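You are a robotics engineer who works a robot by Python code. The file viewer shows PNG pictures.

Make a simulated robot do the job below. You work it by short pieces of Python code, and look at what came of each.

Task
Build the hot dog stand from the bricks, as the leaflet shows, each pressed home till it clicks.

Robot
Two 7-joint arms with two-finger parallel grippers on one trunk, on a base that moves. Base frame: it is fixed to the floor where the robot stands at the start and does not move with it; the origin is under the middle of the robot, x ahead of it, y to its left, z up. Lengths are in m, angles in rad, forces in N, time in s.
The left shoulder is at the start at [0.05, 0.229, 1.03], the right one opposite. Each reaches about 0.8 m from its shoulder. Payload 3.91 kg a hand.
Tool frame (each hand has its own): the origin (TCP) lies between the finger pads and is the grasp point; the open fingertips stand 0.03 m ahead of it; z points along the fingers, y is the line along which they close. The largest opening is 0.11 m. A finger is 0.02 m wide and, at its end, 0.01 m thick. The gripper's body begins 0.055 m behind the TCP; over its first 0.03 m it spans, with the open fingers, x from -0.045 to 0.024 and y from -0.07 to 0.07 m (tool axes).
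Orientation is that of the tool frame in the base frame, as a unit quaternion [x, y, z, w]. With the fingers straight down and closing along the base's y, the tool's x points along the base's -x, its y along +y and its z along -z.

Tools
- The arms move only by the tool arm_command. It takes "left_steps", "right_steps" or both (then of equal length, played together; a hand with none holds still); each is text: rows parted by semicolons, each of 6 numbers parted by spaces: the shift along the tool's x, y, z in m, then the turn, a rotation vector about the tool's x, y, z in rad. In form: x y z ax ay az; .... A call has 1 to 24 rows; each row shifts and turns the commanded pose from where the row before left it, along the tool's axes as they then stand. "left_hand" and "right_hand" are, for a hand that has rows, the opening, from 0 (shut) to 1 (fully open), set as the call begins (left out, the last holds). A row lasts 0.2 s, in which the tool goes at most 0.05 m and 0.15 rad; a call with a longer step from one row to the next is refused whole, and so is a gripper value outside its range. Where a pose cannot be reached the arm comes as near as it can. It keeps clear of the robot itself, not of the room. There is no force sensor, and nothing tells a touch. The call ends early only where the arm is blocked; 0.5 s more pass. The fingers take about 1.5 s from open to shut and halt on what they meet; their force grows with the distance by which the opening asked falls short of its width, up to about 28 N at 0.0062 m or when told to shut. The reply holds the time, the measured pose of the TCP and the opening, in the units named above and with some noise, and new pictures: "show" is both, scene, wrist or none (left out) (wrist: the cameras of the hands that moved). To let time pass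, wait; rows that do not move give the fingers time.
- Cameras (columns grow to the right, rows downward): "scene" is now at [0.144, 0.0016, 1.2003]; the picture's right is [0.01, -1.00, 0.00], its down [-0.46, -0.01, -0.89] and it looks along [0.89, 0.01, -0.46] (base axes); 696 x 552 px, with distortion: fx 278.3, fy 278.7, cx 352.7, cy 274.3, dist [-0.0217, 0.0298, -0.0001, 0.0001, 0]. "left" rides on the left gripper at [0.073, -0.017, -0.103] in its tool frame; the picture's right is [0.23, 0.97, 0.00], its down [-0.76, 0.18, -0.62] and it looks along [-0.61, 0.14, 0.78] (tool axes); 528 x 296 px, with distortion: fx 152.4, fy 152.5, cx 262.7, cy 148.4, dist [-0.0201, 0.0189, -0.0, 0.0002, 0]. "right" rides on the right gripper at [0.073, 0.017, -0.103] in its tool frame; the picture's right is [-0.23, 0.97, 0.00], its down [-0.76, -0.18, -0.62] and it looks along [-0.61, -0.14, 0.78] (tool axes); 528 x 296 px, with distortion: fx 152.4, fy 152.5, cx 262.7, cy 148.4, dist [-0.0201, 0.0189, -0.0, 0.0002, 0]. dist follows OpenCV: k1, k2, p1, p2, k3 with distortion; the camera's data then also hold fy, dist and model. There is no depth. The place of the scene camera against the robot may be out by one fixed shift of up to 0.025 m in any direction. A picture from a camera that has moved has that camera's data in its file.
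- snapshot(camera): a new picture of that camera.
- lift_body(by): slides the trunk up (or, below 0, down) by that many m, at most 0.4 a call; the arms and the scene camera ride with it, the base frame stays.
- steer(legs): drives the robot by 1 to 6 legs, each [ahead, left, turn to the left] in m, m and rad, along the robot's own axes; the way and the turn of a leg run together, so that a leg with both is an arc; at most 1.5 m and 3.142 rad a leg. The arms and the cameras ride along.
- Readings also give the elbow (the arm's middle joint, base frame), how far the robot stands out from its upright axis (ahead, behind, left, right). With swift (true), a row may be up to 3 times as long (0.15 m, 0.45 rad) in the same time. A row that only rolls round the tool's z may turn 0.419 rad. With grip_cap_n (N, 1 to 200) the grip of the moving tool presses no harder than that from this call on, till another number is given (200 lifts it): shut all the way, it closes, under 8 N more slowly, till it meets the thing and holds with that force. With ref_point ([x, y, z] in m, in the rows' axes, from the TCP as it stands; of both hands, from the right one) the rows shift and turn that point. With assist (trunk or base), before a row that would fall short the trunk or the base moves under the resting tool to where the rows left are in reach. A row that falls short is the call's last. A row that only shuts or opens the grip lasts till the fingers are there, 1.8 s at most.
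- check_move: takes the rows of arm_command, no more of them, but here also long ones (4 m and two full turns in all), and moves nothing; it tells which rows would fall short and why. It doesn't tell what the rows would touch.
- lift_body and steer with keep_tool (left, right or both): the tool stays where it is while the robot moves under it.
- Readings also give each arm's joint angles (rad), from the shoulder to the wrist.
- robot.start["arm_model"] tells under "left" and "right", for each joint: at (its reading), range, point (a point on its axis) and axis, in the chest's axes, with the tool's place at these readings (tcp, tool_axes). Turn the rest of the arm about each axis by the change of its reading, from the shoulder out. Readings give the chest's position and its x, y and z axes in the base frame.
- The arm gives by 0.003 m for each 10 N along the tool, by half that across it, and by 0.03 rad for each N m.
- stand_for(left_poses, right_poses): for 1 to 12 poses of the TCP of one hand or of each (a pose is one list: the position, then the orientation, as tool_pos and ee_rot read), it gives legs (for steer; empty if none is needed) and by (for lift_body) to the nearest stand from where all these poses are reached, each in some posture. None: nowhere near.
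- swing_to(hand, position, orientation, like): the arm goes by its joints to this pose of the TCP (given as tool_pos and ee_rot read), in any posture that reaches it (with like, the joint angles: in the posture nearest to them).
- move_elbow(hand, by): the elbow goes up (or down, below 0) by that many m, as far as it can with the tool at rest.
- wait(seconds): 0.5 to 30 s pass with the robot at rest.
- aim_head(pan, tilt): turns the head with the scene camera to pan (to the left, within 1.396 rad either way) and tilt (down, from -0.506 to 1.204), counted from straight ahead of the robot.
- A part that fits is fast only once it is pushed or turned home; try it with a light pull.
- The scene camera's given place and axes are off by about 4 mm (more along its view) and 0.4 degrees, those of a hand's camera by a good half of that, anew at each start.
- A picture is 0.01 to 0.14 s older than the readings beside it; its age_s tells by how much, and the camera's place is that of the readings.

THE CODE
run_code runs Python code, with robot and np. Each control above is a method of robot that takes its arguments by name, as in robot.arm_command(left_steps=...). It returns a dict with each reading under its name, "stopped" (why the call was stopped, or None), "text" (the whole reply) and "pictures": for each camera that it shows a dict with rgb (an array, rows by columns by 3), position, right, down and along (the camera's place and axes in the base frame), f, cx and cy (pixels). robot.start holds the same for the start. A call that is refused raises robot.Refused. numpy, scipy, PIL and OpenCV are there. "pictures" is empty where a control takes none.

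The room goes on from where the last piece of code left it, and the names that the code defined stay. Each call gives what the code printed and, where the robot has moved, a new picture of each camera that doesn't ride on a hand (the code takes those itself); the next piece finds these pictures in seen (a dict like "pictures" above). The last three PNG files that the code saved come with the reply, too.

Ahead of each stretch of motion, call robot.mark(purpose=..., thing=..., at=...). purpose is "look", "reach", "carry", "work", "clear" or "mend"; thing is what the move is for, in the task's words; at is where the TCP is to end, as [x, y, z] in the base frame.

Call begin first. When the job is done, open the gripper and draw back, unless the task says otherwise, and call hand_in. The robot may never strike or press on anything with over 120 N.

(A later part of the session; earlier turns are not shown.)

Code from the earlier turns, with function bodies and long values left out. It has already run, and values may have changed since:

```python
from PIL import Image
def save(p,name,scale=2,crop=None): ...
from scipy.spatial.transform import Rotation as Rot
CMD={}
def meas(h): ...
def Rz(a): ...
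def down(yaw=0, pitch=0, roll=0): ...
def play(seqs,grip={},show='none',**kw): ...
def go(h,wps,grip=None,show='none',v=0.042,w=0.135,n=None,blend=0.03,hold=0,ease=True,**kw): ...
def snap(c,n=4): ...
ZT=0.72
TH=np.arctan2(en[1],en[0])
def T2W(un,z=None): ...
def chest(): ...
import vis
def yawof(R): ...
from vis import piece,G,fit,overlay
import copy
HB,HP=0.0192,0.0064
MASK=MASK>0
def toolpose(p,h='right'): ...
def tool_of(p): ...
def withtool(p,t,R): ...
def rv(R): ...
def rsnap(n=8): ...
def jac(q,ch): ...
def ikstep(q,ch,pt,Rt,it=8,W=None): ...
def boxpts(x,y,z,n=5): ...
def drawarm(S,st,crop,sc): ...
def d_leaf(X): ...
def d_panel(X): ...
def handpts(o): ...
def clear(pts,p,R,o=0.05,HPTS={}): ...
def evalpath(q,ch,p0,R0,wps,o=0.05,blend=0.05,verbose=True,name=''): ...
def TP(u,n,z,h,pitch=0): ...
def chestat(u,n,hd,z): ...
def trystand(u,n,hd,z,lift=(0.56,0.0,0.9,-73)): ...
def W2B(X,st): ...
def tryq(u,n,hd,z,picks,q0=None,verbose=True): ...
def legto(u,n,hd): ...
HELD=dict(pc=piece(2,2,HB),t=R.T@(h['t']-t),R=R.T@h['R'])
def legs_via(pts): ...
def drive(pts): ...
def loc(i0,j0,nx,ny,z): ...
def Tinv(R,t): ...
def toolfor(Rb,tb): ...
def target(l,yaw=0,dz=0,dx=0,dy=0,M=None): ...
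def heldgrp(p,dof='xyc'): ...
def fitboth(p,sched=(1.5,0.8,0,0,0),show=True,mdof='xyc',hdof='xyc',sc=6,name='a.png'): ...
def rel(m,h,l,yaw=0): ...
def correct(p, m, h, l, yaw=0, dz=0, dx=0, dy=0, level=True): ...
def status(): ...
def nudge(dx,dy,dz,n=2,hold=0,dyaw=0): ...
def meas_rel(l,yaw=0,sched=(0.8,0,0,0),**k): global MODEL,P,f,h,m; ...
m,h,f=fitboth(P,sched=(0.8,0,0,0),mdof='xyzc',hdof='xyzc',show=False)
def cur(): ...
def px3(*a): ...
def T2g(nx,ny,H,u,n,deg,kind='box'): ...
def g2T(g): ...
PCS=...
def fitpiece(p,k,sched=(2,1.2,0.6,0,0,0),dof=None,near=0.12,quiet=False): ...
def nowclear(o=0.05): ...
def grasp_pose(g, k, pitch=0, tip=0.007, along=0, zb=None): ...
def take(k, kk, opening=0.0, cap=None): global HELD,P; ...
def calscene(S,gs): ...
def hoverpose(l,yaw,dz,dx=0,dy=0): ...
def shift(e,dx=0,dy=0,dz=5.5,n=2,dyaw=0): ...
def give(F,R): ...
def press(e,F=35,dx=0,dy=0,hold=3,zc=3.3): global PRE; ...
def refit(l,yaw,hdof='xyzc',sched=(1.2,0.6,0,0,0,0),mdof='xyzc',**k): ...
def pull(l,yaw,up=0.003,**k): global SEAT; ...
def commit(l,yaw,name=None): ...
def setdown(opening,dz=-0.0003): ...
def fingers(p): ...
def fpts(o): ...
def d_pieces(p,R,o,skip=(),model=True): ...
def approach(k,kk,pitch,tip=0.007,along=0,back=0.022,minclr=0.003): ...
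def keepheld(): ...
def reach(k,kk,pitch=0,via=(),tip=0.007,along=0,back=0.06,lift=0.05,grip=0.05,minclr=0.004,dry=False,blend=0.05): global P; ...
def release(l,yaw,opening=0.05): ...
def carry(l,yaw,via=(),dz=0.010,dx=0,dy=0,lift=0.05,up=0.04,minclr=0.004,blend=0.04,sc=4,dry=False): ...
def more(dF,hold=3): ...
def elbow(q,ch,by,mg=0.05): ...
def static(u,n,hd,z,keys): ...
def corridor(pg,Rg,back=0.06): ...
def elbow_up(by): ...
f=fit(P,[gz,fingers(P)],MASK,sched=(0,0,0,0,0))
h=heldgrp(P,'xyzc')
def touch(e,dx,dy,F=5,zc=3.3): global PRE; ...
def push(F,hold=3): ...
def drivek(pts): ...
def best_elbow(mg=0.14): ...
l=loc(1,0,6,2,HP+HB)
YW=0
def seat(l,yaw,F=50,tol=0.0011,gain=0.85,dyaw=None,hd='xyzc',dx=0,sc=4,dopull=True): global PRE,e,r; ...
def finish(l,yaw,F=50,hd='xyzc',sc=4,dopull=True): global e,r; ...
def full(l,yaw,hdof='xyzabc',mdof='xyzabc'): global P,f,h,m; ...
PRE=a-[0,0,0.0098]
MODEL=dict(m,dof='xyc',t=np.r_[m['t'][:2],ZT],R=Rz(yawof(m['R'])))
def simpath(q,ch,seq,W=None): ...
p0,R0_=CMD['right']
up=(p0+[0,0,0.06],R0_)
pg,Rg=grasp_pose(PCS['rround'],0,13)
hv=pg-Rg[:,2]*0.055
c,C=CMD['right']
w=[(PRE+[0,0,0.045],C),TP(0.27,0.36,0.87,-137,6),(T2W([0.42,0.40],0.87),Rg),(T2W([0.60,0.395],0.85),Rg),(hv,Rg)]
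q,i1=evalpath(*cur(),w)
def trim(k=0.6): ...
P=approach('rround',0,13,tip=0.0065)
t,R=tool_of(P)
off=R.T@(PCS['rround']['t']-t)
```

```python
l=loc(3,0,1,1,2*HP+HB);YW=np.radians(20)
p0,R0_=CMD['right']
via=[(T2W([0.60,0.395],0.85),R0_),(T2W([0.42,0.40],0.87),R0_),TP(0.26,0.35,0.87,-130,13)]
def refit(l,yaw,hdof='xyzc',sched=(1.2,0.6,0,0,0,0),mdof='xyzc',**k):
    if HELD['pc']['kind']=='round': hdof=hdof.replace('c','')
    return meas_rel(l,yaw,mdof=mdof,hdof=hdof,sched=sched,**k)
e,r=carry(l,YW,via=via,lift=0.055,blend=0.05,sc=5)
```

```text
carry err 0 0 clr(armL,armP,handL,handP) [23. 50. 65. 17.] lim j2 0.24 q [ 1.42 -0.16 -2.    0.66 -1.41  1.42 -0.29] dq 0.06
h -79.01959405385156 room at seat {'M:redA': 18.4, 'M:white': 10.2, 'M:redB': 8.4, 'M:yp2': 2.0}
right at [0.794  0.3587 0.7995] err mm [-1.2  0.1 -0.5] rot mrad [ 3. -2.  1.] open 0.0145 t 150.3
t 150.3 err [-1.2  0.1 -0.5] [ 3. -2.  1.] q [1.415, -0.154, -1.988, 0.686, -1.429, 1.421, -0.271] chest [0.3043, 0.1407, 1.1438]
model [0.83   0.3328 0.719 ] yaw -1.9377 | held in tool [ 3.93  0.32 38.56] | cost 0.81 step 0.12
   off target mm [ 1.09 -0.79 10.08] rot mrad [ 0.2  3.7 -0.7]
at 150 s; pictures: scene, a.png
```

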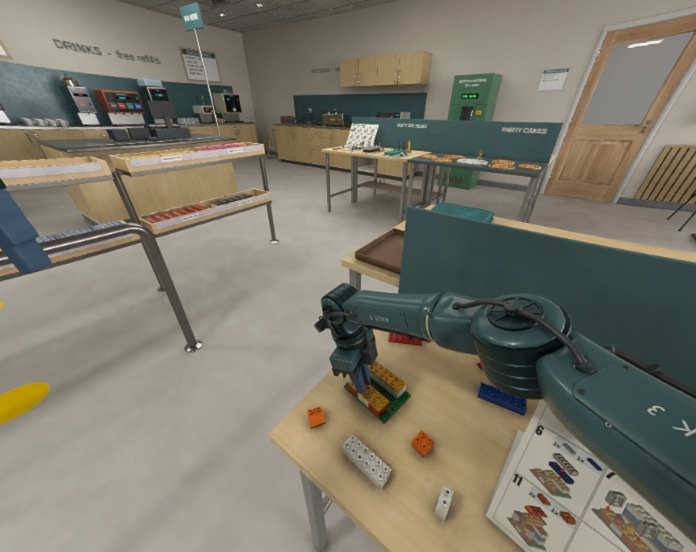

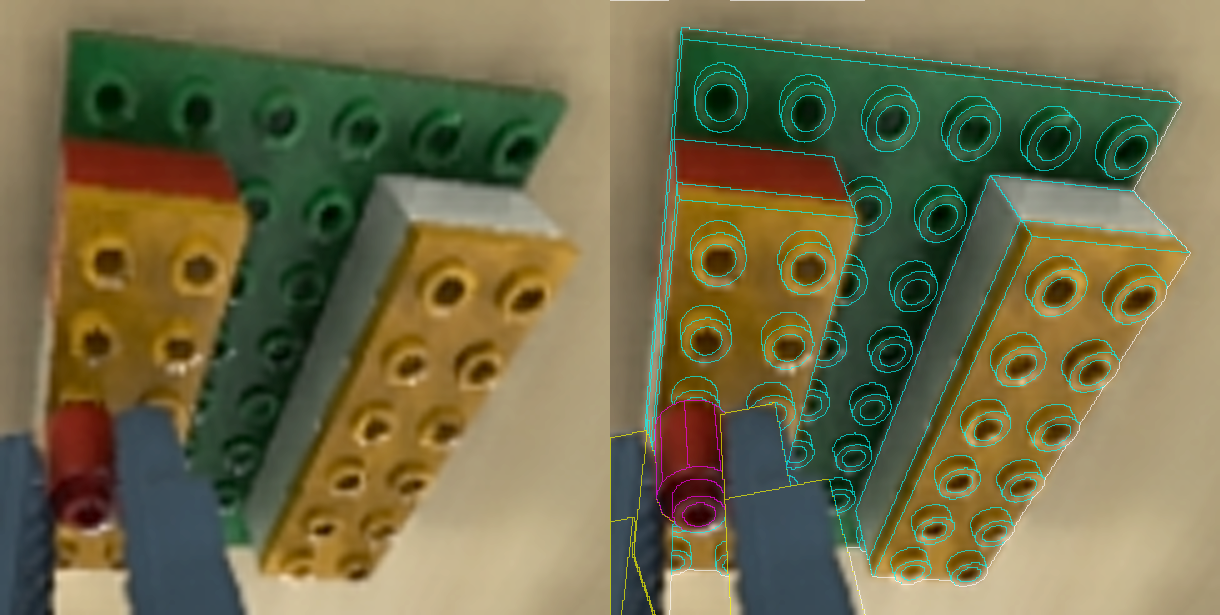

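```python
ok=seat(l,YW,28,sc=5,dopull=False)
```

```text
right at [0.7942 0.3581 0.7961] err mm [-2.  -0.9  4.3] rot mrad [-1. -3.  1.] open 0.0145 t 151.1
model [0.8283 0.3317 0.72  ] yaw -1.9372 | held in tool [ 1.57 -0.3  41.95] | cost 0.83 step 0.17
   off target mm [3.09 1.35 2.88] rot mrad [ 3.   0.2 -1. ]
NOT ALIGNED
at 151 s; pictures: scene
```

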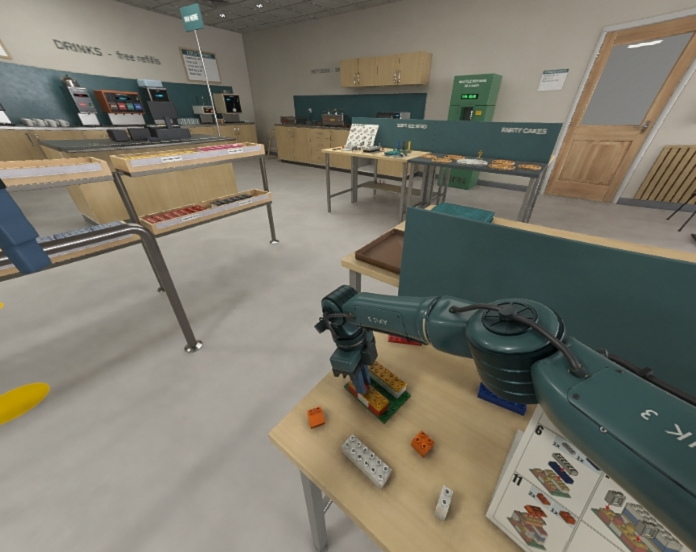

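```python
P=rsnap(16);t,R=tool_of(P);print(HELD['t'])
res=[]
for z in(0.037,0.038,0.039,0.040,0.041,0.042):
    hh=heldgrp(P,'xy');hh['t']=hh['t']+(hh['t']-P['position'])/np.linalg.norm(hh['t']-P['position'])*(z-HELD['t'][2]);mm=copy.deepcopy(m);mm['dof']=''
    ff=fit(P,[mm,hh],MASK,sched=(0,0,0,0));print(z,round(ff['cost'],3),np.round(R.T@(hh['t']-t)*1e3,1),end='');rel(m,hh,l,YW);res.append(hh)
Image.fromarray(np.vstack([overlay(P,[m,res[i]],roi=(235,85,295,145),sc=9,gain=1.7) for i in(1,4)])).save('a.png')
S=snap('scene',16);save(S,'b.png',14,(335,350,410,425))
```

```text
[0.0039 0.0003 0.0386]
0.037 1.112 [ 4.2  0.  37.3]   off target mm [-0.44  0.38  6.84] rot mrad [ 3.   0.2 -1. ]
0.038 1.11 [ 3.7 -0.1 38.2]   off target mm [0.29 0.47 6.07] rot mrad [ 3.   0.2 -1. ]
0.039 1.105 [ 3.2 -0.3 39.1]   off target mm [1.02 0.57 5.3 ] rot mrad [ 3.   0.2 -1. ]
0.04 1.103 [ 2.6 -0.5 40. ]   off target mm [1.77 0.67 4.53] rot mrad [ 3.   0.2 -1. ]
0.041 1.094 [ 2.1 -0.6 40.9]   off target mm [2.51 0.79 3.76] rot mrad [ 3.   0.2 -1. ]
0.042 1.094 [ 1.6 -0.8 41.8]   off target mm [3.2  0.89 2.99] rot mrad [ 3.   0.2 -1. ]
at 151 s; pictures: a.png, b.png
```

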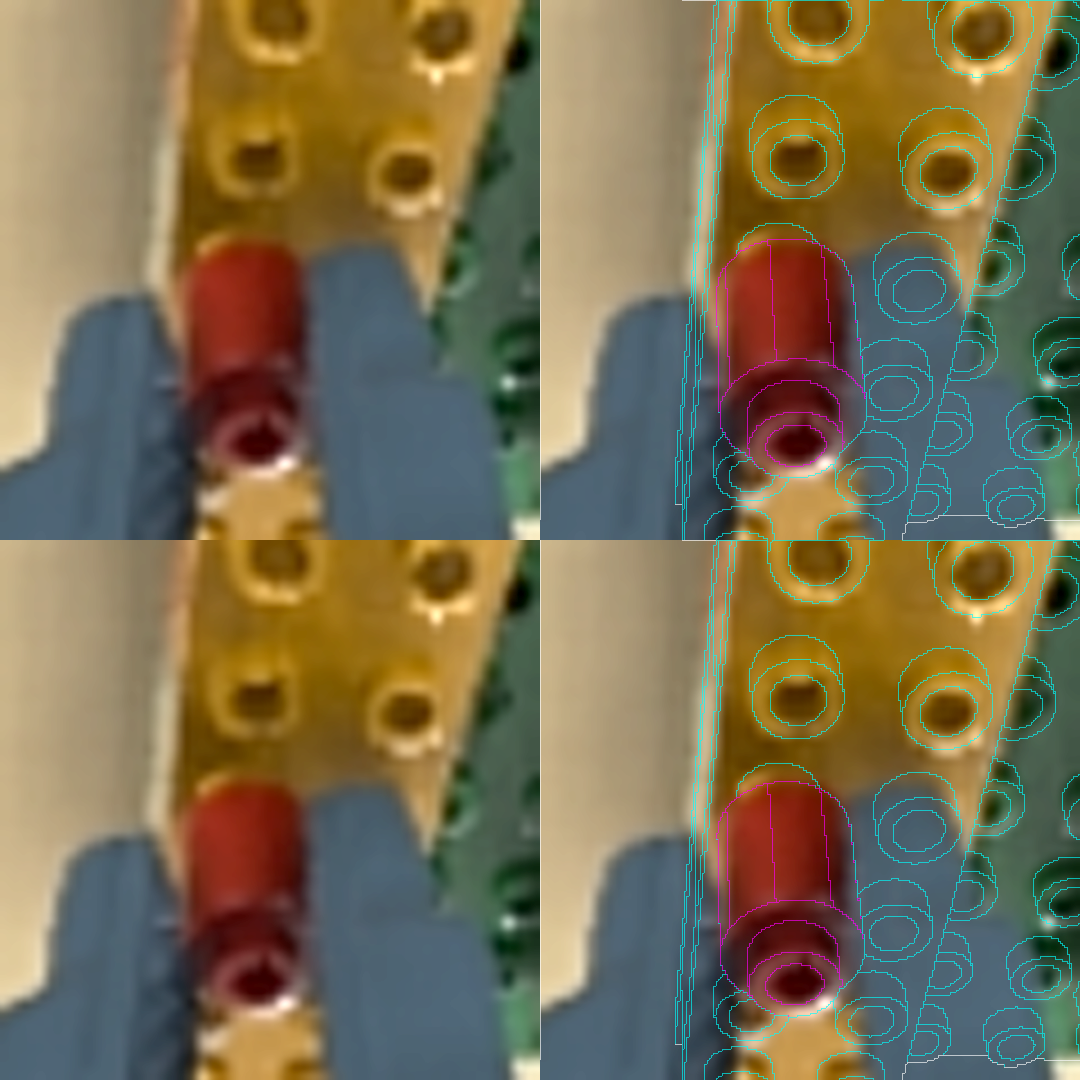

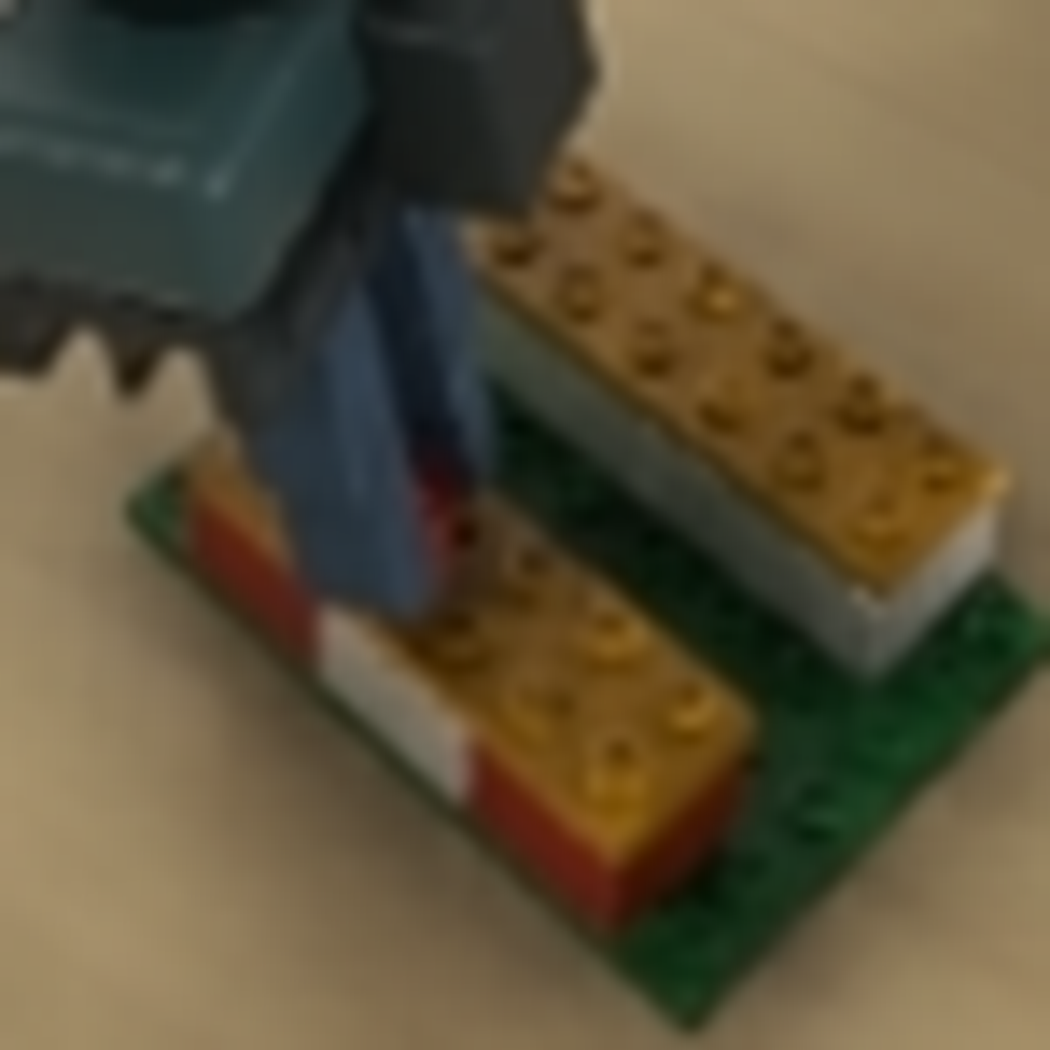

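```python
nowclear();hh=res[3];HELD['t']=R.T@(hh['t']-t);HELD['t'][1]=-0.0002
robot.mark(purpose='mend',thing='red round brick',at=hoverpose(l,YW,0)[0].tolist())
c,C=CMD['right'];zc=c[2]+0.0039   # command height at which it just touches the stud's top
a=np.r_[PRE[:2],zc+0.002];b=a+MODEL['R']@np.array([-0.0016,-0.0006,0]);PRE=b-[0,0,0.0032]
play({'right':[(a,C),(b,C),(b,C),(PRE+[0,0,0.001],C),(PRE+give(4,C),C)]})
e,r=refit(l,YW,hdof='xy')
```

```text
clear now (armL,armP,handL,handP) [117. 323. 252. 309.]
right at [0.7945 0.36   0.7957] err mm [-1.7 -0.8  2.4] rot mrad [-1. -3.  1.] open 0.0145 t 152.3
model [0.8285 0.3317 0.7197] yaw -1.9364 | held in tool [ 2.81 -0.05 39.96] | cost 0.82 step 0.05
   off target mm [-0.34  0.41  4.46] rot mrad [ 3.   0.2 -1.9]
at 152 s; pictures: scene
```

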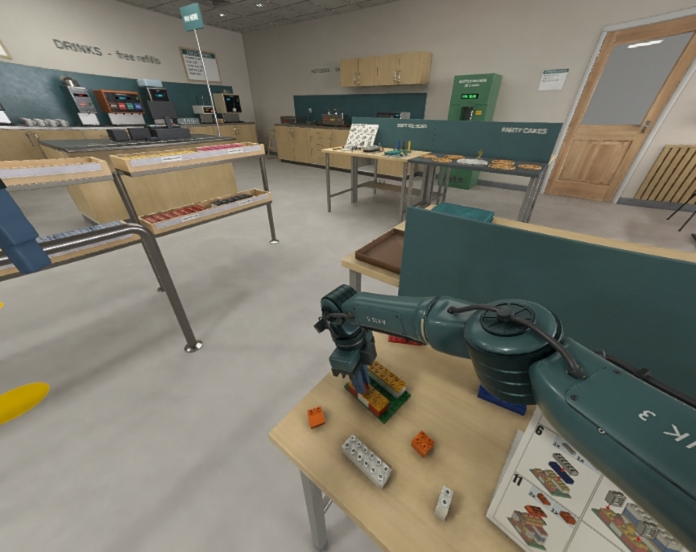

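```python
PRE=PRE+[0,0,0.0012]
robot.mark(purpose='work',thing='red round brick',at=hoverpose(l,YW,0)[0].tolist())
push(28);e,r=refit(l,YW,hdof='xy')
Image.fromarray(overlay(P,[m,h],roi=(235,85,295,145),sc=9,gain=1.7)).save('a.png')
```

```text
right at [0.7945 0.36   0.7956] err mm [-1.7  0.   8.1] rot mrad [ 0. -7.  1.] open 0.0145 t 153.6
model [0.8286 0.3319 0.7199] yaw -1.9369 | held in tool [ 2.84  0.   39.95] | cost 0.85 step 0.03
   off target mm [-0.3   0.58  4.15] rot mrad [ 6.5  3.  -0.9]
at 154 s; pictures: scene, a.png
```

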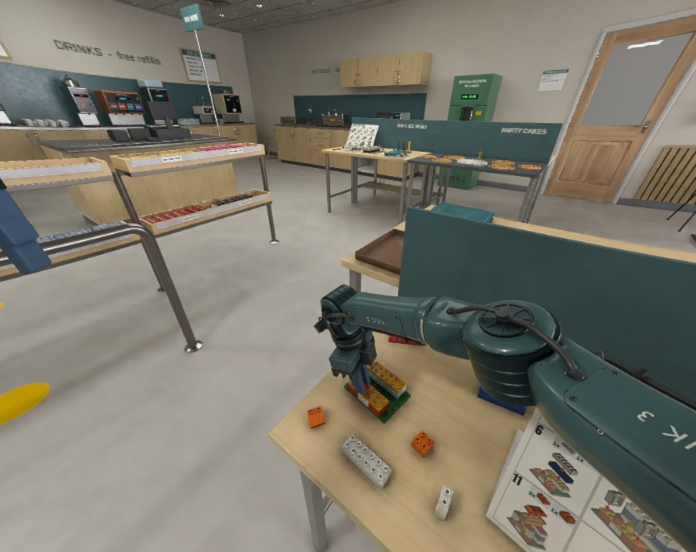

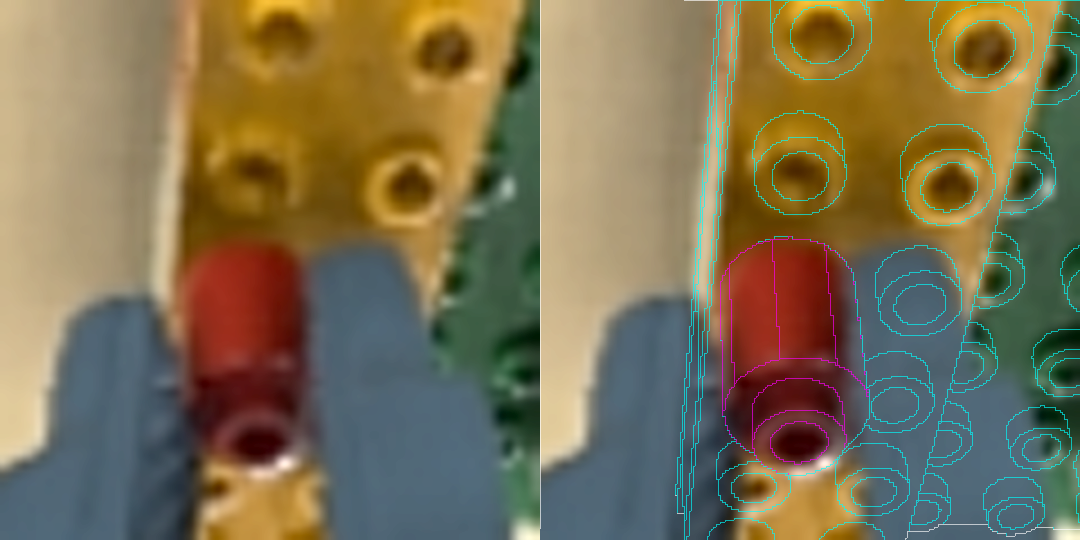

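```python
more(12);e,r=refit(l,YW,hdof='xy')
Image.fromarray(overlay(P,[m,h],roi=(235,85,295,145),sc=9,gain=1.7)).save('a.png')
```

```text
right at [0.7945 0.3604 0.7946] err mm [-1.7  0.8 10.6] rot mrad [ 3. -4.  1.] open 0.0146 t 154.7
model [0.8285 0.332  0.7196] yaw -1.9359 | held in tool [ 2.68  0.01 39.99] | cost 0.82 step 0.08
   off target mm [-0.56  0.53  3.41] rot mrad [ 2.9  4.7 -2.2]
at 155 s; pictures: scene, a.png
```

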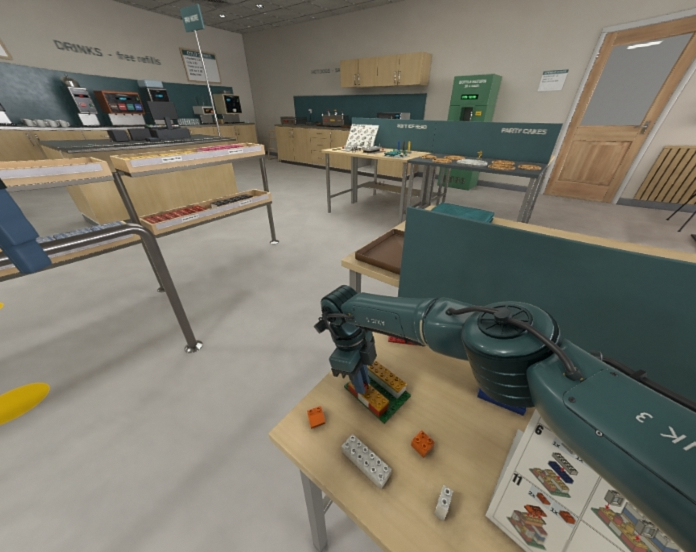

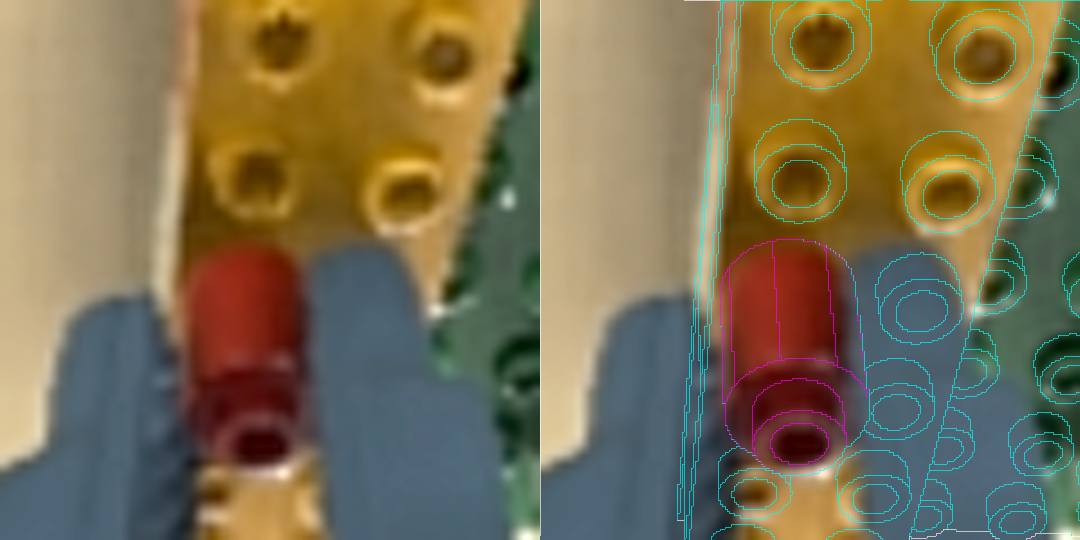

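```python
more(8,hold=4);e,r=refit(l,YW,hdof='xy')
Image.fromarray(overlay(P,[m,h],roi=(235,85,295,145),sc=9,gain=1.7)).save('a.png')
```

```text
right at [0.7947 0.3614 0.7917] err mm [-1.5  2.1 10.1] rot mrad [ 2. -0. -2.] open 0.0146 t 156.0
model [0.8284 0.3326 0.7187] yaw -1.9388 | held in tool [ 1.05 -0.52 40.37] | cost 0.85 step 0.08
   off target mm [0.93 0.53 1.43] rot mrad [-0.3  2.  -2.6]
at 156 s; pictures: scene, a.png
```

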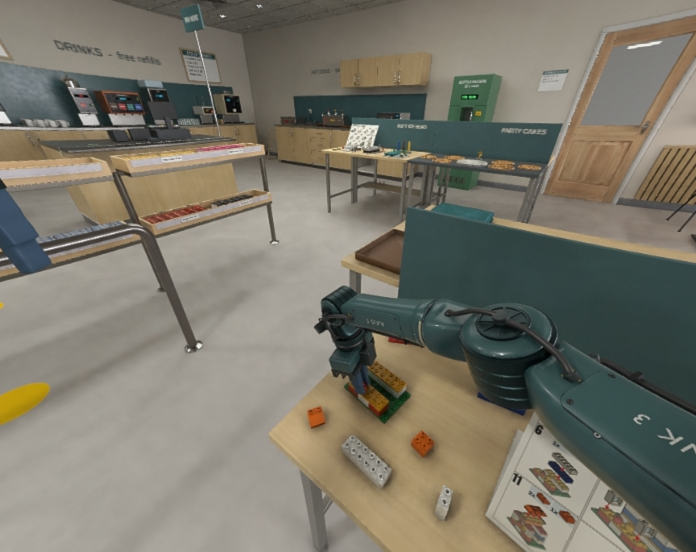

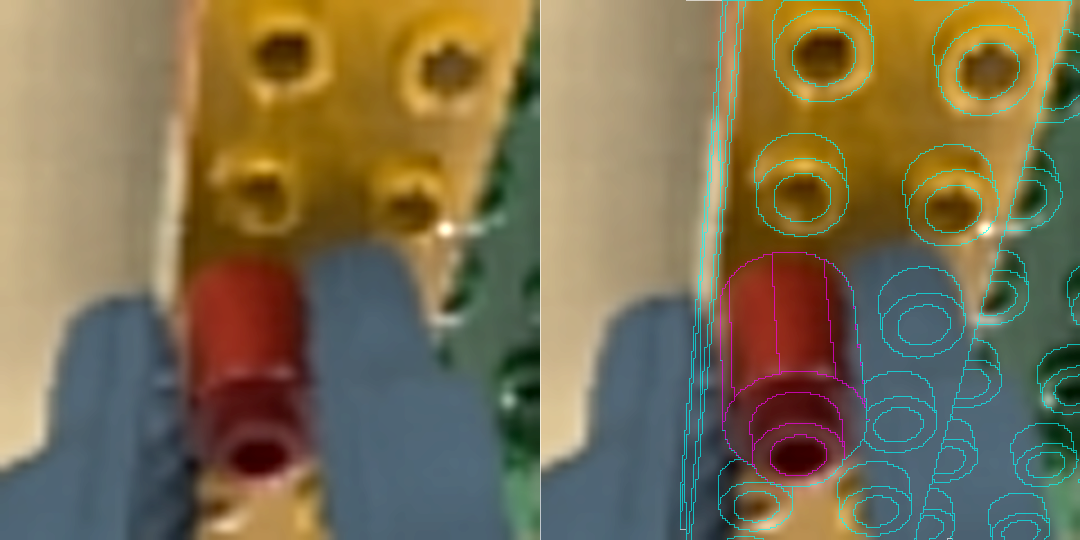

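```python
def tipinfo(l):
    t,R=tool_of(P);v=m['R'].T@(t+R[:,2]*0.03-m['t'])-l;print('tip in model',np.round(v*1e3,1));return v
t,R=meas('right');c,C=CMD['right'];SEAT=np.r_[PRE[:2],t[2]-0.0003]
robot.mark(purpose='work',thing='red round brick',at=(MODEL['t']+MODEL['R']@(l+[0,0,HB+0.0345])).tolist())
play({'right':[((c+SEAT)/2,C),(SEAT,C)]})
play({'right':[CMD['right']]},{'right':0.026})
top=MODEL['t']+MODEL['R']@(l+[0,0,HB+0.0045+0.03]);Rt=down(yawof(MODEL['R'])+YW)
go('right',[(SEAT+[0,0,0.03],C),(top+[0,0,0.014],Rt)],n=4,blend=0.01)
play({'right':[CMD['right']]},{'right':0.0})
def fitloose(l,yaw,dz=0.003,dof='xy',show=True,sc=6):
    global P,m,h,f
    P=rsnap(12);m=copy.deepcopy(MODEL);m['dof']='xyzc';Rb,tb=target(l,yaw,dz);h=dict(pcs=[HELD['pc']],t=tb,R=Rb,dof='')
    fit(P,[m,h,fingers(P)],MASK,sched=(1.2,0.6,0,0));h['R'],h['t']=target(l,yaw,dz,M=m);h['dof']=dof
    f=fit(P,[m,h,fingers(P)],MASK,sched=(0.6,0,0,0));e,r=rel(m,h,l,yaw)
    if show: Image.fromarray(overlay(P,[m,h,fingers(P)],roi=(225,60,315,160),sc=7,gain=1.6)).save('a.png')
    return e
fitloose(l,YW);v=tipinfo(l)
S=snap('scene',16);save(S,'b.png',12,(335,345,415,425))
```

```text
right at [0.7946 0.3611 0.7918] err mm [-1.6  0.2  0.4] rot mrad [ 2. -6.  1.] open 0.0146 t 156.7
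right at [0.7958 0.3608 0.7907] err mm [-0.4 -0.1 -0.7] rot mrad [1. 1. 0.] open 0.0255 t 157.2
right at [0.7928 0.3544 0.82  ] err mm [-1.1 -0.   0.3] rot mrad [-4. -1.  5.] open 0.0255 t 158.4
right at [0.7933 0.354  0.8193] err mm [-0.6 -0.4 -0.4] rot mrad [-4. -1.  5.] open 0.0 t 159.2
   off target mm [-1.48 -0.71  3.  ] rot mrad [ 0.  0. -0.]
tip in model [ 0.1 -1.  36.8]
at 159 s; pictures: scene, a.png, b.png
```

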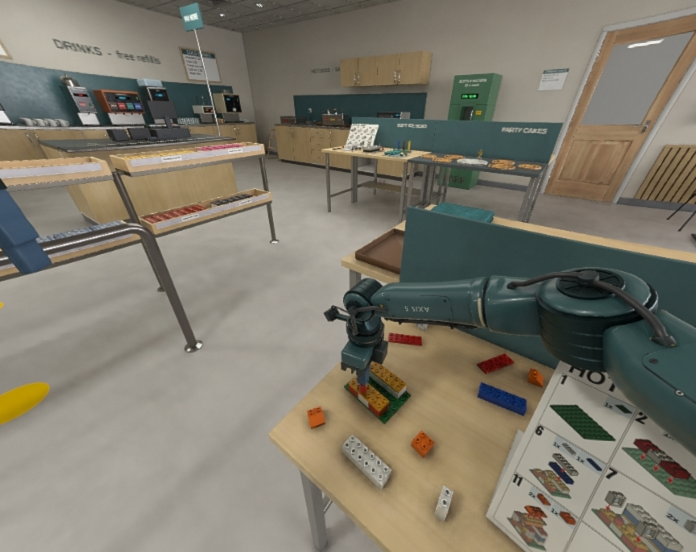

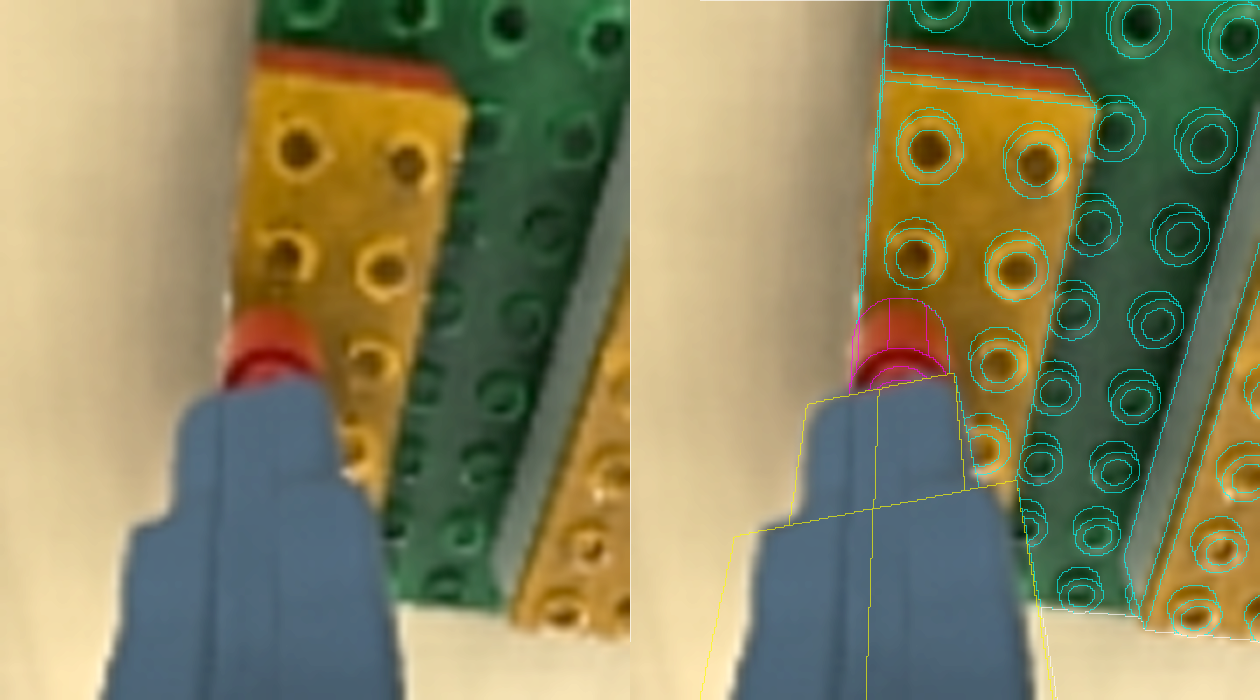

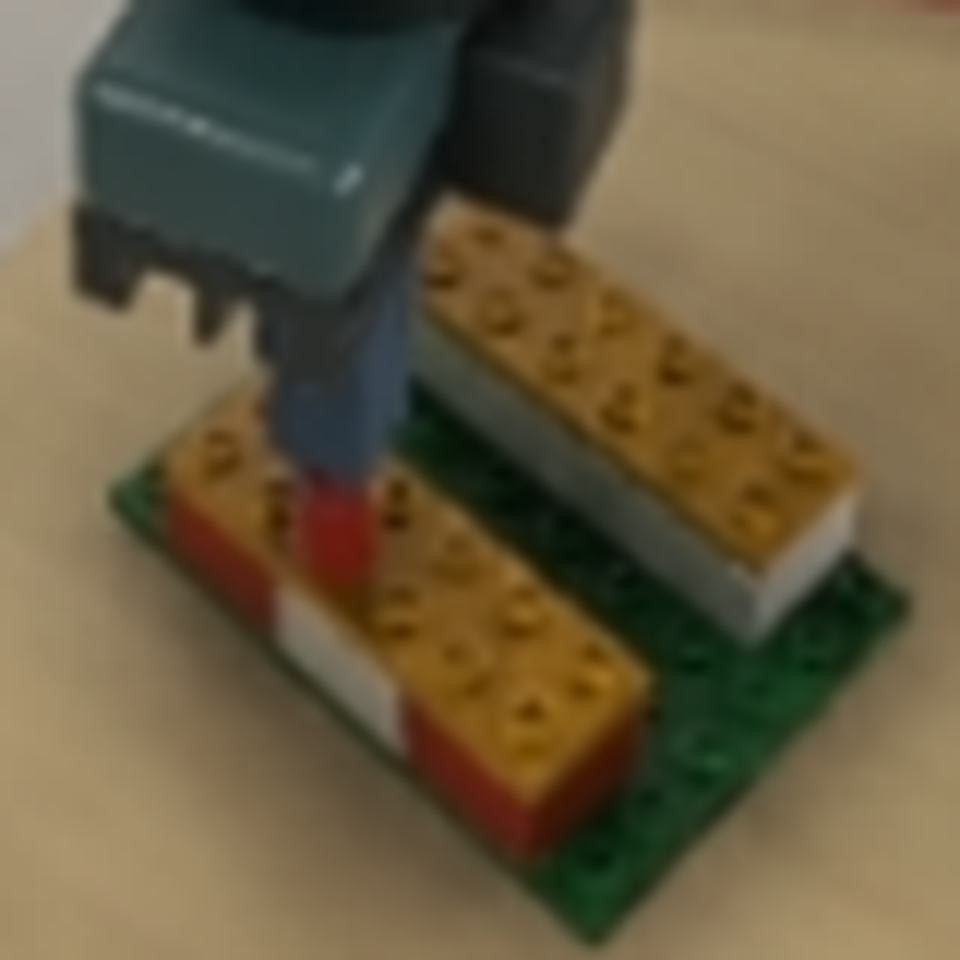

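```python
def scenecal(S):
    q=dict(S);q['position']=S['position']+np.array([-0.0085,0.0105,-0.002]);Rn=Rot.from_rotvec([0.0011,-0.0035,-0.0075]).as_matrix()@vis.camR(S);q['right'],q['down'],q['along']=Rn.T;return q
def lines(p,pc,l,yaw,zs,occ,mask,sig):
    mm=copy.deepcopy(MODEL);mm['dof']='xyzc';Rb,tb=target(l,yaw,0.004);hh=dict(pcs=[pc],t=tb,R=Rb,dof='')
    f0=fit(p,[mm,hh]+occ,mask,sig=sig,sched=(2,1.2,0.6,0,0,0));out=[]
    for z in zs:
        hh['R'],hh['t']=target(l,yaw,z,M=mm);hh['dof']='xy';ff=fit(p,[dict(mm,dof=''),hh]+occ,mask,sig=sig,sched=(0.8,0.4,0,0,0,0),pad=6)
        v=(mm['R'].T@(hh['t']-mm['t'])-l)*1e3;print('  ',np.round(v,2),round(ff['cost'],3));out.append(copy.deepcopy(hh))
    return mm,out
def handocc(p):
    t,R=meas('right');g=fingers(dict(p,tool=(t,R)));g['pcs'].append(dict(kind='raw',hx=0.028,hy=0.064,H=0.06,t=np.array([0,0,-0.112]),R=np.eye(3)));g['pcs'].append(dict(kind='raw',hx=0.016,hy=0.028,H=0.075,t=np.array([-0.034,0,-0.127]),R=np.eye(3)));return g
Sc=scenecal(snap('scene',24));zs=(0,0.003,0.0045,0.006)
ms,hs=lines(Sc,HELD['pc'],l,YW,zs,[handocc(Sc)],None,0.5)
mh,hh=lines(P,HELD['pc'],l,YW,zs,[fingers(P)],MASK,0.7)
Image.fromarray(overlay(Sc,[ms,hs[2],handocc(Sc)],roi=(342,360,392,415),sc=14)).save('a.png')
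```

```text
[-0.59 -0.07  0.  ] 0.761
   [ 0.99 -1.48  3.  ] 0.796
   [ 1.47 -2.22  4.5 ] 0.761
   [ 1.2  -2.23  6.  ] 0.763
   [-0.06 -0.58  0.  ] 0.461
   [-1.32 -0.64  3.  ] 0.472
   [-1.99 -0.67  4.5 ] 0.478
   [-2.64 -0.71  6.  ] 0.491
at 159 s; pictures: a.png
```

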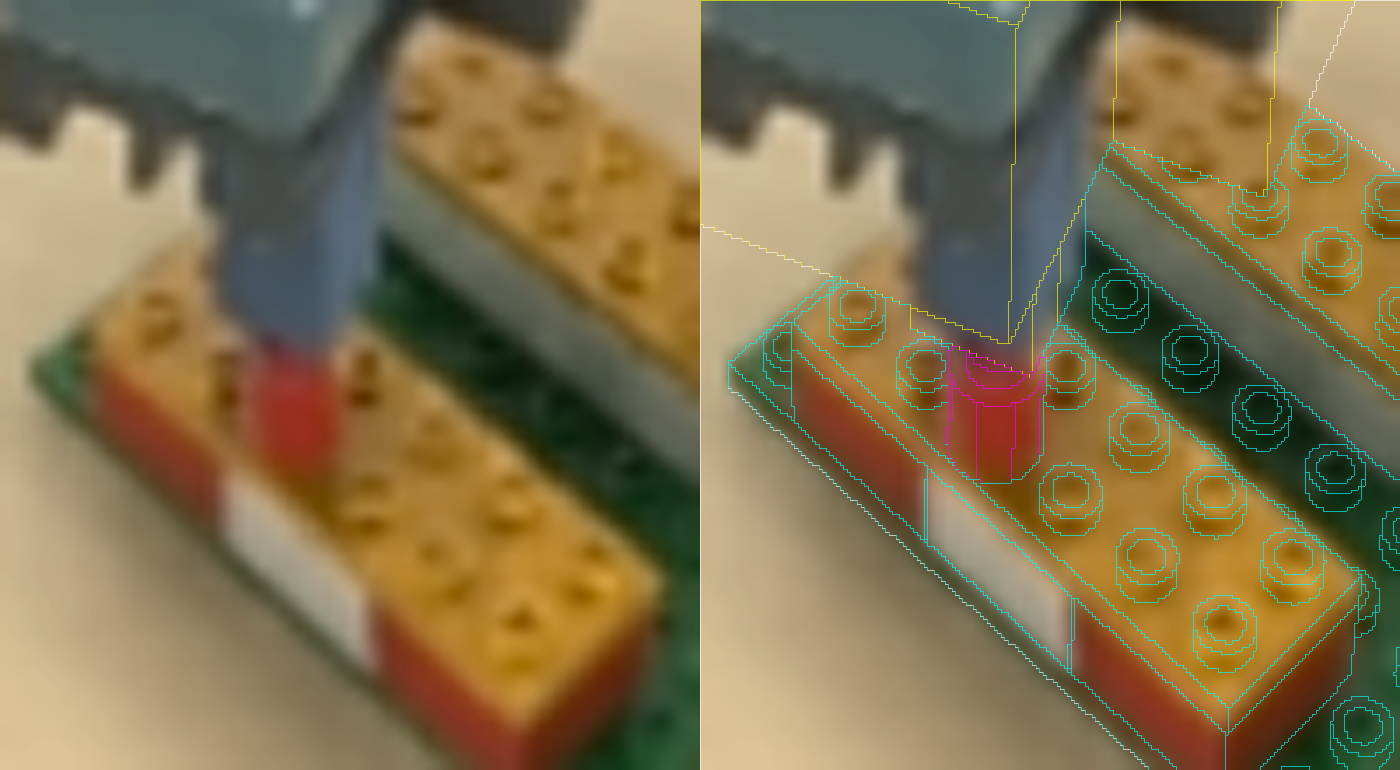

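```python
c,C=CMD['right'];a=c+MODEL['R']@np.array([0,0.0008,0]);PRE=a-[0,0,v[2]-0.0237]
play({'right':[(a-[0,0,0.006],C),(PRE+[0,0,0.002],C)]+[(PRE+give(F,C),C) for F in(12,28,38,38,38)]})
P=rsnap(12);m=copy.deepcopy(MODEL);m['dof']='xyzc';m['pcs'].append(dict(HELD['pc'],t=l));fit(P,[m,fingers(P)],MASK,sched=(1.2,0.6,0,0,0));v=tipinfo(l);print(m['t'])
```

```text
right at [0.7937 0.3534 0.8055] err mm [-1.  -0.7 10.3] rot mrad [-6. -3.  5.] open 0.0 t 160.7
tip in model [ 1.7 -0.8 23.9]
[0.8297 0.3328 0.7196]
at 161 s; pictures: scene
```

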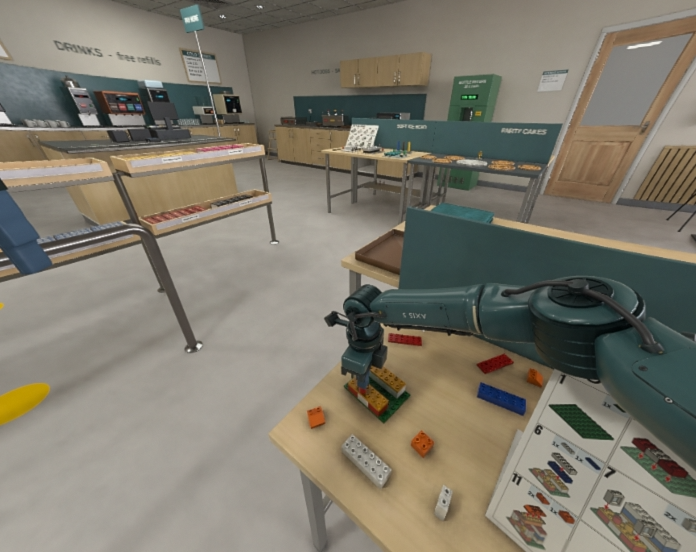

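```python
MODEL=dict(m,dof='xyc',t=np.r_[m['t'][:2],ZT],R=Rz(yawof(m['R'])));MODEL['pcs'][-1]['name']='rround'
c,C=CMD['right'];up=(PRE+[0,0,0.04],C)
for hh,pt in[(-10,20),(-15,22),(-20,24),(-25,26)]:
    PCS['yround']['R']=Rz(TH+np.radians(hh));pg,Rg=grasp_pose(PCS['yround'],0,pt);hv=pg-Rg[:,2]*0.055
    w=[up,TP(0.27,0.39,0.87,(hh-79)/2,pt/2),(T2W([0.42,0.47],0.86),Rg),(T2W([0.66,0.475],0.84),Rg),(hv,Rg)]
    q,_=evalpath(*cur(),w,name='%d %d'%(hh,pt),o=0.034);evalpath(q,chest(),hv,Rg,[(pg,Rg)],name='   down',o=0.034);print('   ',d_pieces(pg,Rg,0.034))
```

```text
-10 20 err 0 0 clr(armL,armP,handL,handP) [38. 59. 40. 24.] lim j7 0.42 q [ 1.49  1.34 -2.07  1.03 -1.47  0.76 -2.58] dq 0.09
   down err 0 0 clr(armL,armP,handL,handP) [10. 40. 90.  5.] lim j7 0.20 q [ 1.24  1.16 -2.02  0.72 -1.18  0.67 -2.8 ] dq 0.11
    {'yround': 9.4}
-15 22 err 0 0 clr(armL,armP,handL,handP) [35. 64. 42. 26.] lim j3 0.45 q [ 1.51  1.35 -2.1   1.08 -1.58  0.75 -2.39] dq 0.08
   down err 0 0 clr(armL,armP,handL,handP) [10. 44. 85.  7.] lim j7 0.41 q [ 1.27  1.17 -2.05  0.78 -1.3   0.63 -2.59] dq 0.11
    {'yround': 9.4}
-20 24 err 0 0 clr(armL,armP,handL,handP) [33. 68. 44. 28.] lim j3 0.43 q [ 1.52  1.35 -2.12  1.13 -1.7   0.75 -2.19] dq 0.08
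   down err 0 0 clr(armL,armP,handL,handP) [10. 47. 83.  6.] lim j3 0.45 q [ 1.29  1.18 -2.08  0.83 -1.43  0.61 -2.37] dq 0.11
    {'yround': 9.4}
-25 26 err 0 0 clr(armL,armP,handL,handP) [30. 72. 47. 27.] lim j3 0.41 q [ 1.53  1.34 -2.13  1.17 -1.8   0.77 -2.  ] dq 0.07
   down err 0 0 clr(armL,armP,handL,handP) [ 9. 50. 82.  5.] lim j3 0.43 q [ 1.31  1.17 -2.1   0.87 -1.56  0.62 -2.16] dq 0.10
    {'yround': 9.4}
at 161 s; pictures: none, as the robot has not moved
```

```python
hh,pt=-15,22
PCS['yround']['R']=Rz(TH+np.radians(hh));pg,Rg=grasp_pose(PCS['yround'],0,pt);hv=pg-Rg[:,2]*0.055
w=[up,TP(0.27,0.39,0.87,(hh-79)/2,pt/2),(T2W([0.42,0.47],0.86),Rg),(T2W([0.66,0.475],0.84),Rg),(hv,Rg)]
robot.mark(purpose='reach',thing='yellow round brick',at=pg.tolist())
go('right',w,grip=0.034,blend=0.05,v=0.045);status();nowclear(0.034);trim()
P=rsnap();fitpiece(P,'yround');fitpiece(P,'yp3',sched=(1.5,0.8,0,0,0))
Image.fromarray(overlay(P,[PCS['yround']],sc=8,pad=14)).save('a.png');save(P,'right.png',2)
pg,Rg=grasp_pose(PCS['yround'],0,pt);evalpath(*cur(),[(pg,Rg)],o=0.034);q2,by=best_elbow();print(by);evalpath(q2,chest(),*CMD['right'],[(pg,Rg)],o=0.034);
```

```text
right at [ 0.9723 -0.3102  0.8105] err mm [-0.2 -1.2  0.9] rot mrad [-1. -1. -1.] open 0.0339 t 165.5
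t 165.5 err [-0.2 -1.2  0.9] [-1. -1. -1.] q [1.56, 1.363, -2.136, 1.105, -1.592, 0.759, -2.377] chest [0.3041, 0.1411, 1.1387]
clear now (armL,armP,handL,handP) [35. 64. 83. 26.]
yround [0.7292 0.5188] 75.0 z 0.7200 cost 0.75 step 0.07
yp3 [0.8386 0.4218] 67.6 z 0.7200 cost 1.07 step 0.58
 err 0 0 clr(armL,armP,handL,handP) [11. 45. 85.  8.] lim j3 0.43 q [ 1.32  1.2  -2.09  0.83 -1.32  0.63 -2.56] dq 0.10
0.012695505432720466
 err 0 0 clr(armL,armP,handL,handP) [16. 45. 85.  8.] lim j3 0.18 q [ 1.4   1.17 -2.27  0.83 -1.21  0.59 -2.58] dq 0.11
at 166 s; pictures: scene, a.png, right.png
```

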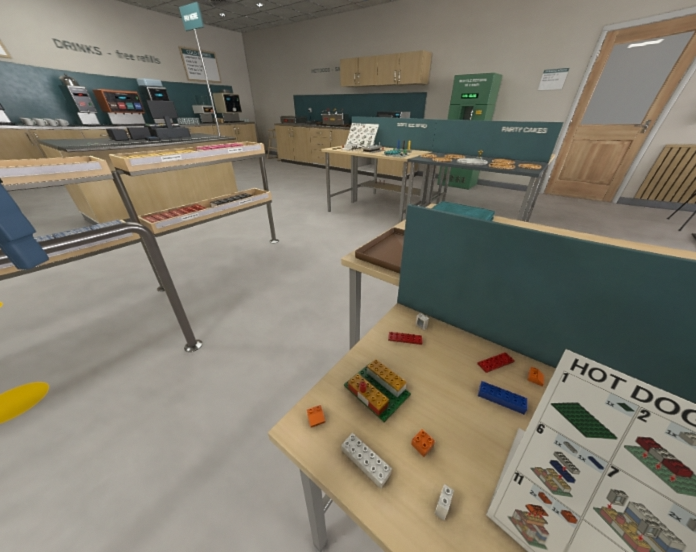

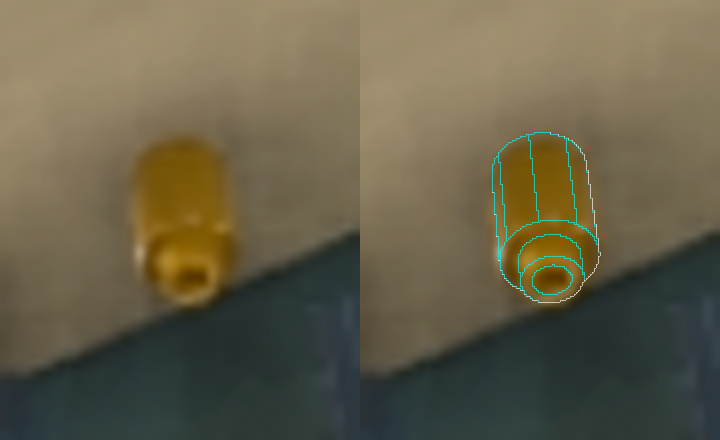

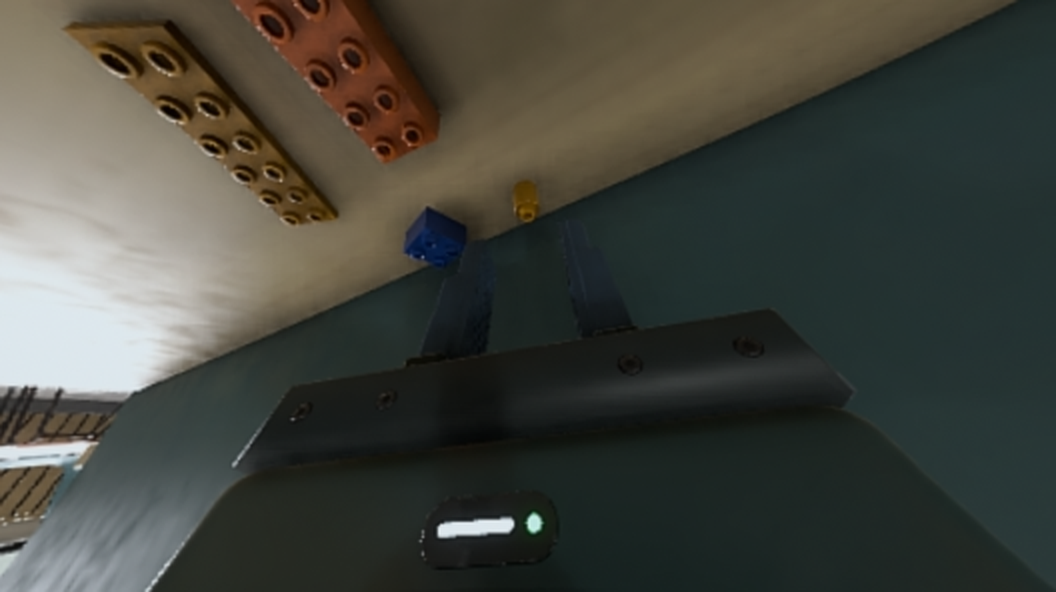

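```python
P=approach('yround',0,22,tip=0.006);nowclear(0.034)
t,R=tool_of(P);off=R.T@(PCS['yround']['t']-t)
if abs(off[1])<0.0022:
    take('yround',0)
l=loc(4,1,1,1,2*HP+HB)
for yw in(45,60,80):
    YW=np.radians(yw);p0,R0_=CMD['right']
    via=[(T2W([0.66,0.475],0.84),R0_),(T2W([0.42,0.47],0.86),R0_),TP(0.25,0.36,0.87,-30,22)]
    ph,Rh=hoverpose(l,YW,0);print(d_pieces(ph,Rh,0.015),d_pieces(ph,Rh,0.024));carry(l,YW,via=via,lift=0.055,dry=True,blend=0.05)
```

```text
err 0 0 clr(armL,armP,handL,handP) [10. 45. 85.  7.] lim j3 0.43 q [ 1.31  1.19 -2.09  0.82 -1.32  0.63 -2.56] dq 0.10
finger room {'yround': 9.3}
right at [ 0.9897 -0.3197  0.7565] err mm [-0.  -1.4 -1.1] rot mrad [-1. -3. -2.] open 0.0339 t 167.5
yround [0.7287 0.5169] 75.0 z 0.7200 cost 0.61 step 0.06
in tool [ 7.5  1.2 36.4]
clear now (armL,armP,handL,handP) [12. 44. 96.  8.]
right at [ 0.9898 -0.3196  0.7564] err mm [ 0.1 -1.3 -1.2] rot mrad [-1. -3. -2.] open 0.0144 t 168.2
yround [0.7303 0.5181] 75.0 z 0.7200 cost 0.55 step 0.15
yaw vs hand mrad 2.6
in tool [ 6.02 -0.14 36.85]
{'M:redA': 7.6, 'M:white': 6.7, 'M:redB': 12.9, 'M:yp2': 0.3, 'M:rround': 4.9} {'M:redA': 6.7, 'M:white': 6.7, 'M:redB': 11.9, 'M:yp2': 0.3, 'M:rround': 7.9}
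carry err 0 0 clr(armL,armP,handL,handP) [18. 49. 41. 11.] lim j2 0.24 q [ 1.38 -0.16 -1.94  0.73 -1.68  1.52 -0.61] dq 0.11
h -53.77179899225529 room at seat {'M:redA': 6.7, 'M:white': 7.1, 'M:redB': 11.9, 'M:yp1': 18.0, 'M:yp2': 0.3, 'M:rround': 11.1}
{'M:redA': 6.7, 'M:white': 6.7, 'M:redB': 11.2, 'M:yp2': 0.3, 'M:rround': 2.4} {'M:redA': 6.7, 'M:white': 6.8, 'M:redB': 8.5, 'M:yp2': 0.3, 'M:rround': 3.8}
carry err 0 0 clr(armL,armP,handL,handP) [18. 49. 41. 11.] lim j2 0.31 q [ 1.42 -0.09 -1.96  0.91 -1.74  1.46 -0.74] dq 0.11
h -38.771798992255306 room at seat {'M:redA': 6.7, 'M:white': 6.8, 'M:redB': 7.6, 'M:yp2': 0.3, 'M:rround': 6.3}
{'M:redA': 6.7, 'M:white': 6.7, 'M:redB': 11.2, 'M:yp2': 0.3, 'M:rround': 0.0} {'M:redA': 6.7, 'M:white': 6.8, 'M:redB': 8.1, 'M:yp2': 0.3, 'M:rround': 0.0}
carry err 0 0 clr(armL,armP,handL,handP) [18. 49. 41. 11.] lim j2 0.39 q [ 1.45 -0.01 -1.99  1.11 -1.83  1.36 -0.93] dq 0.11
h -18.771798992255295 room at seat {'M:redA': 6.7, 'M:white': 6.8, 'M:redB': 6.8, 'M:yp2': 0.3, 'M:rround': 0.0}
at 168 s; pictures: scene, a.png
```

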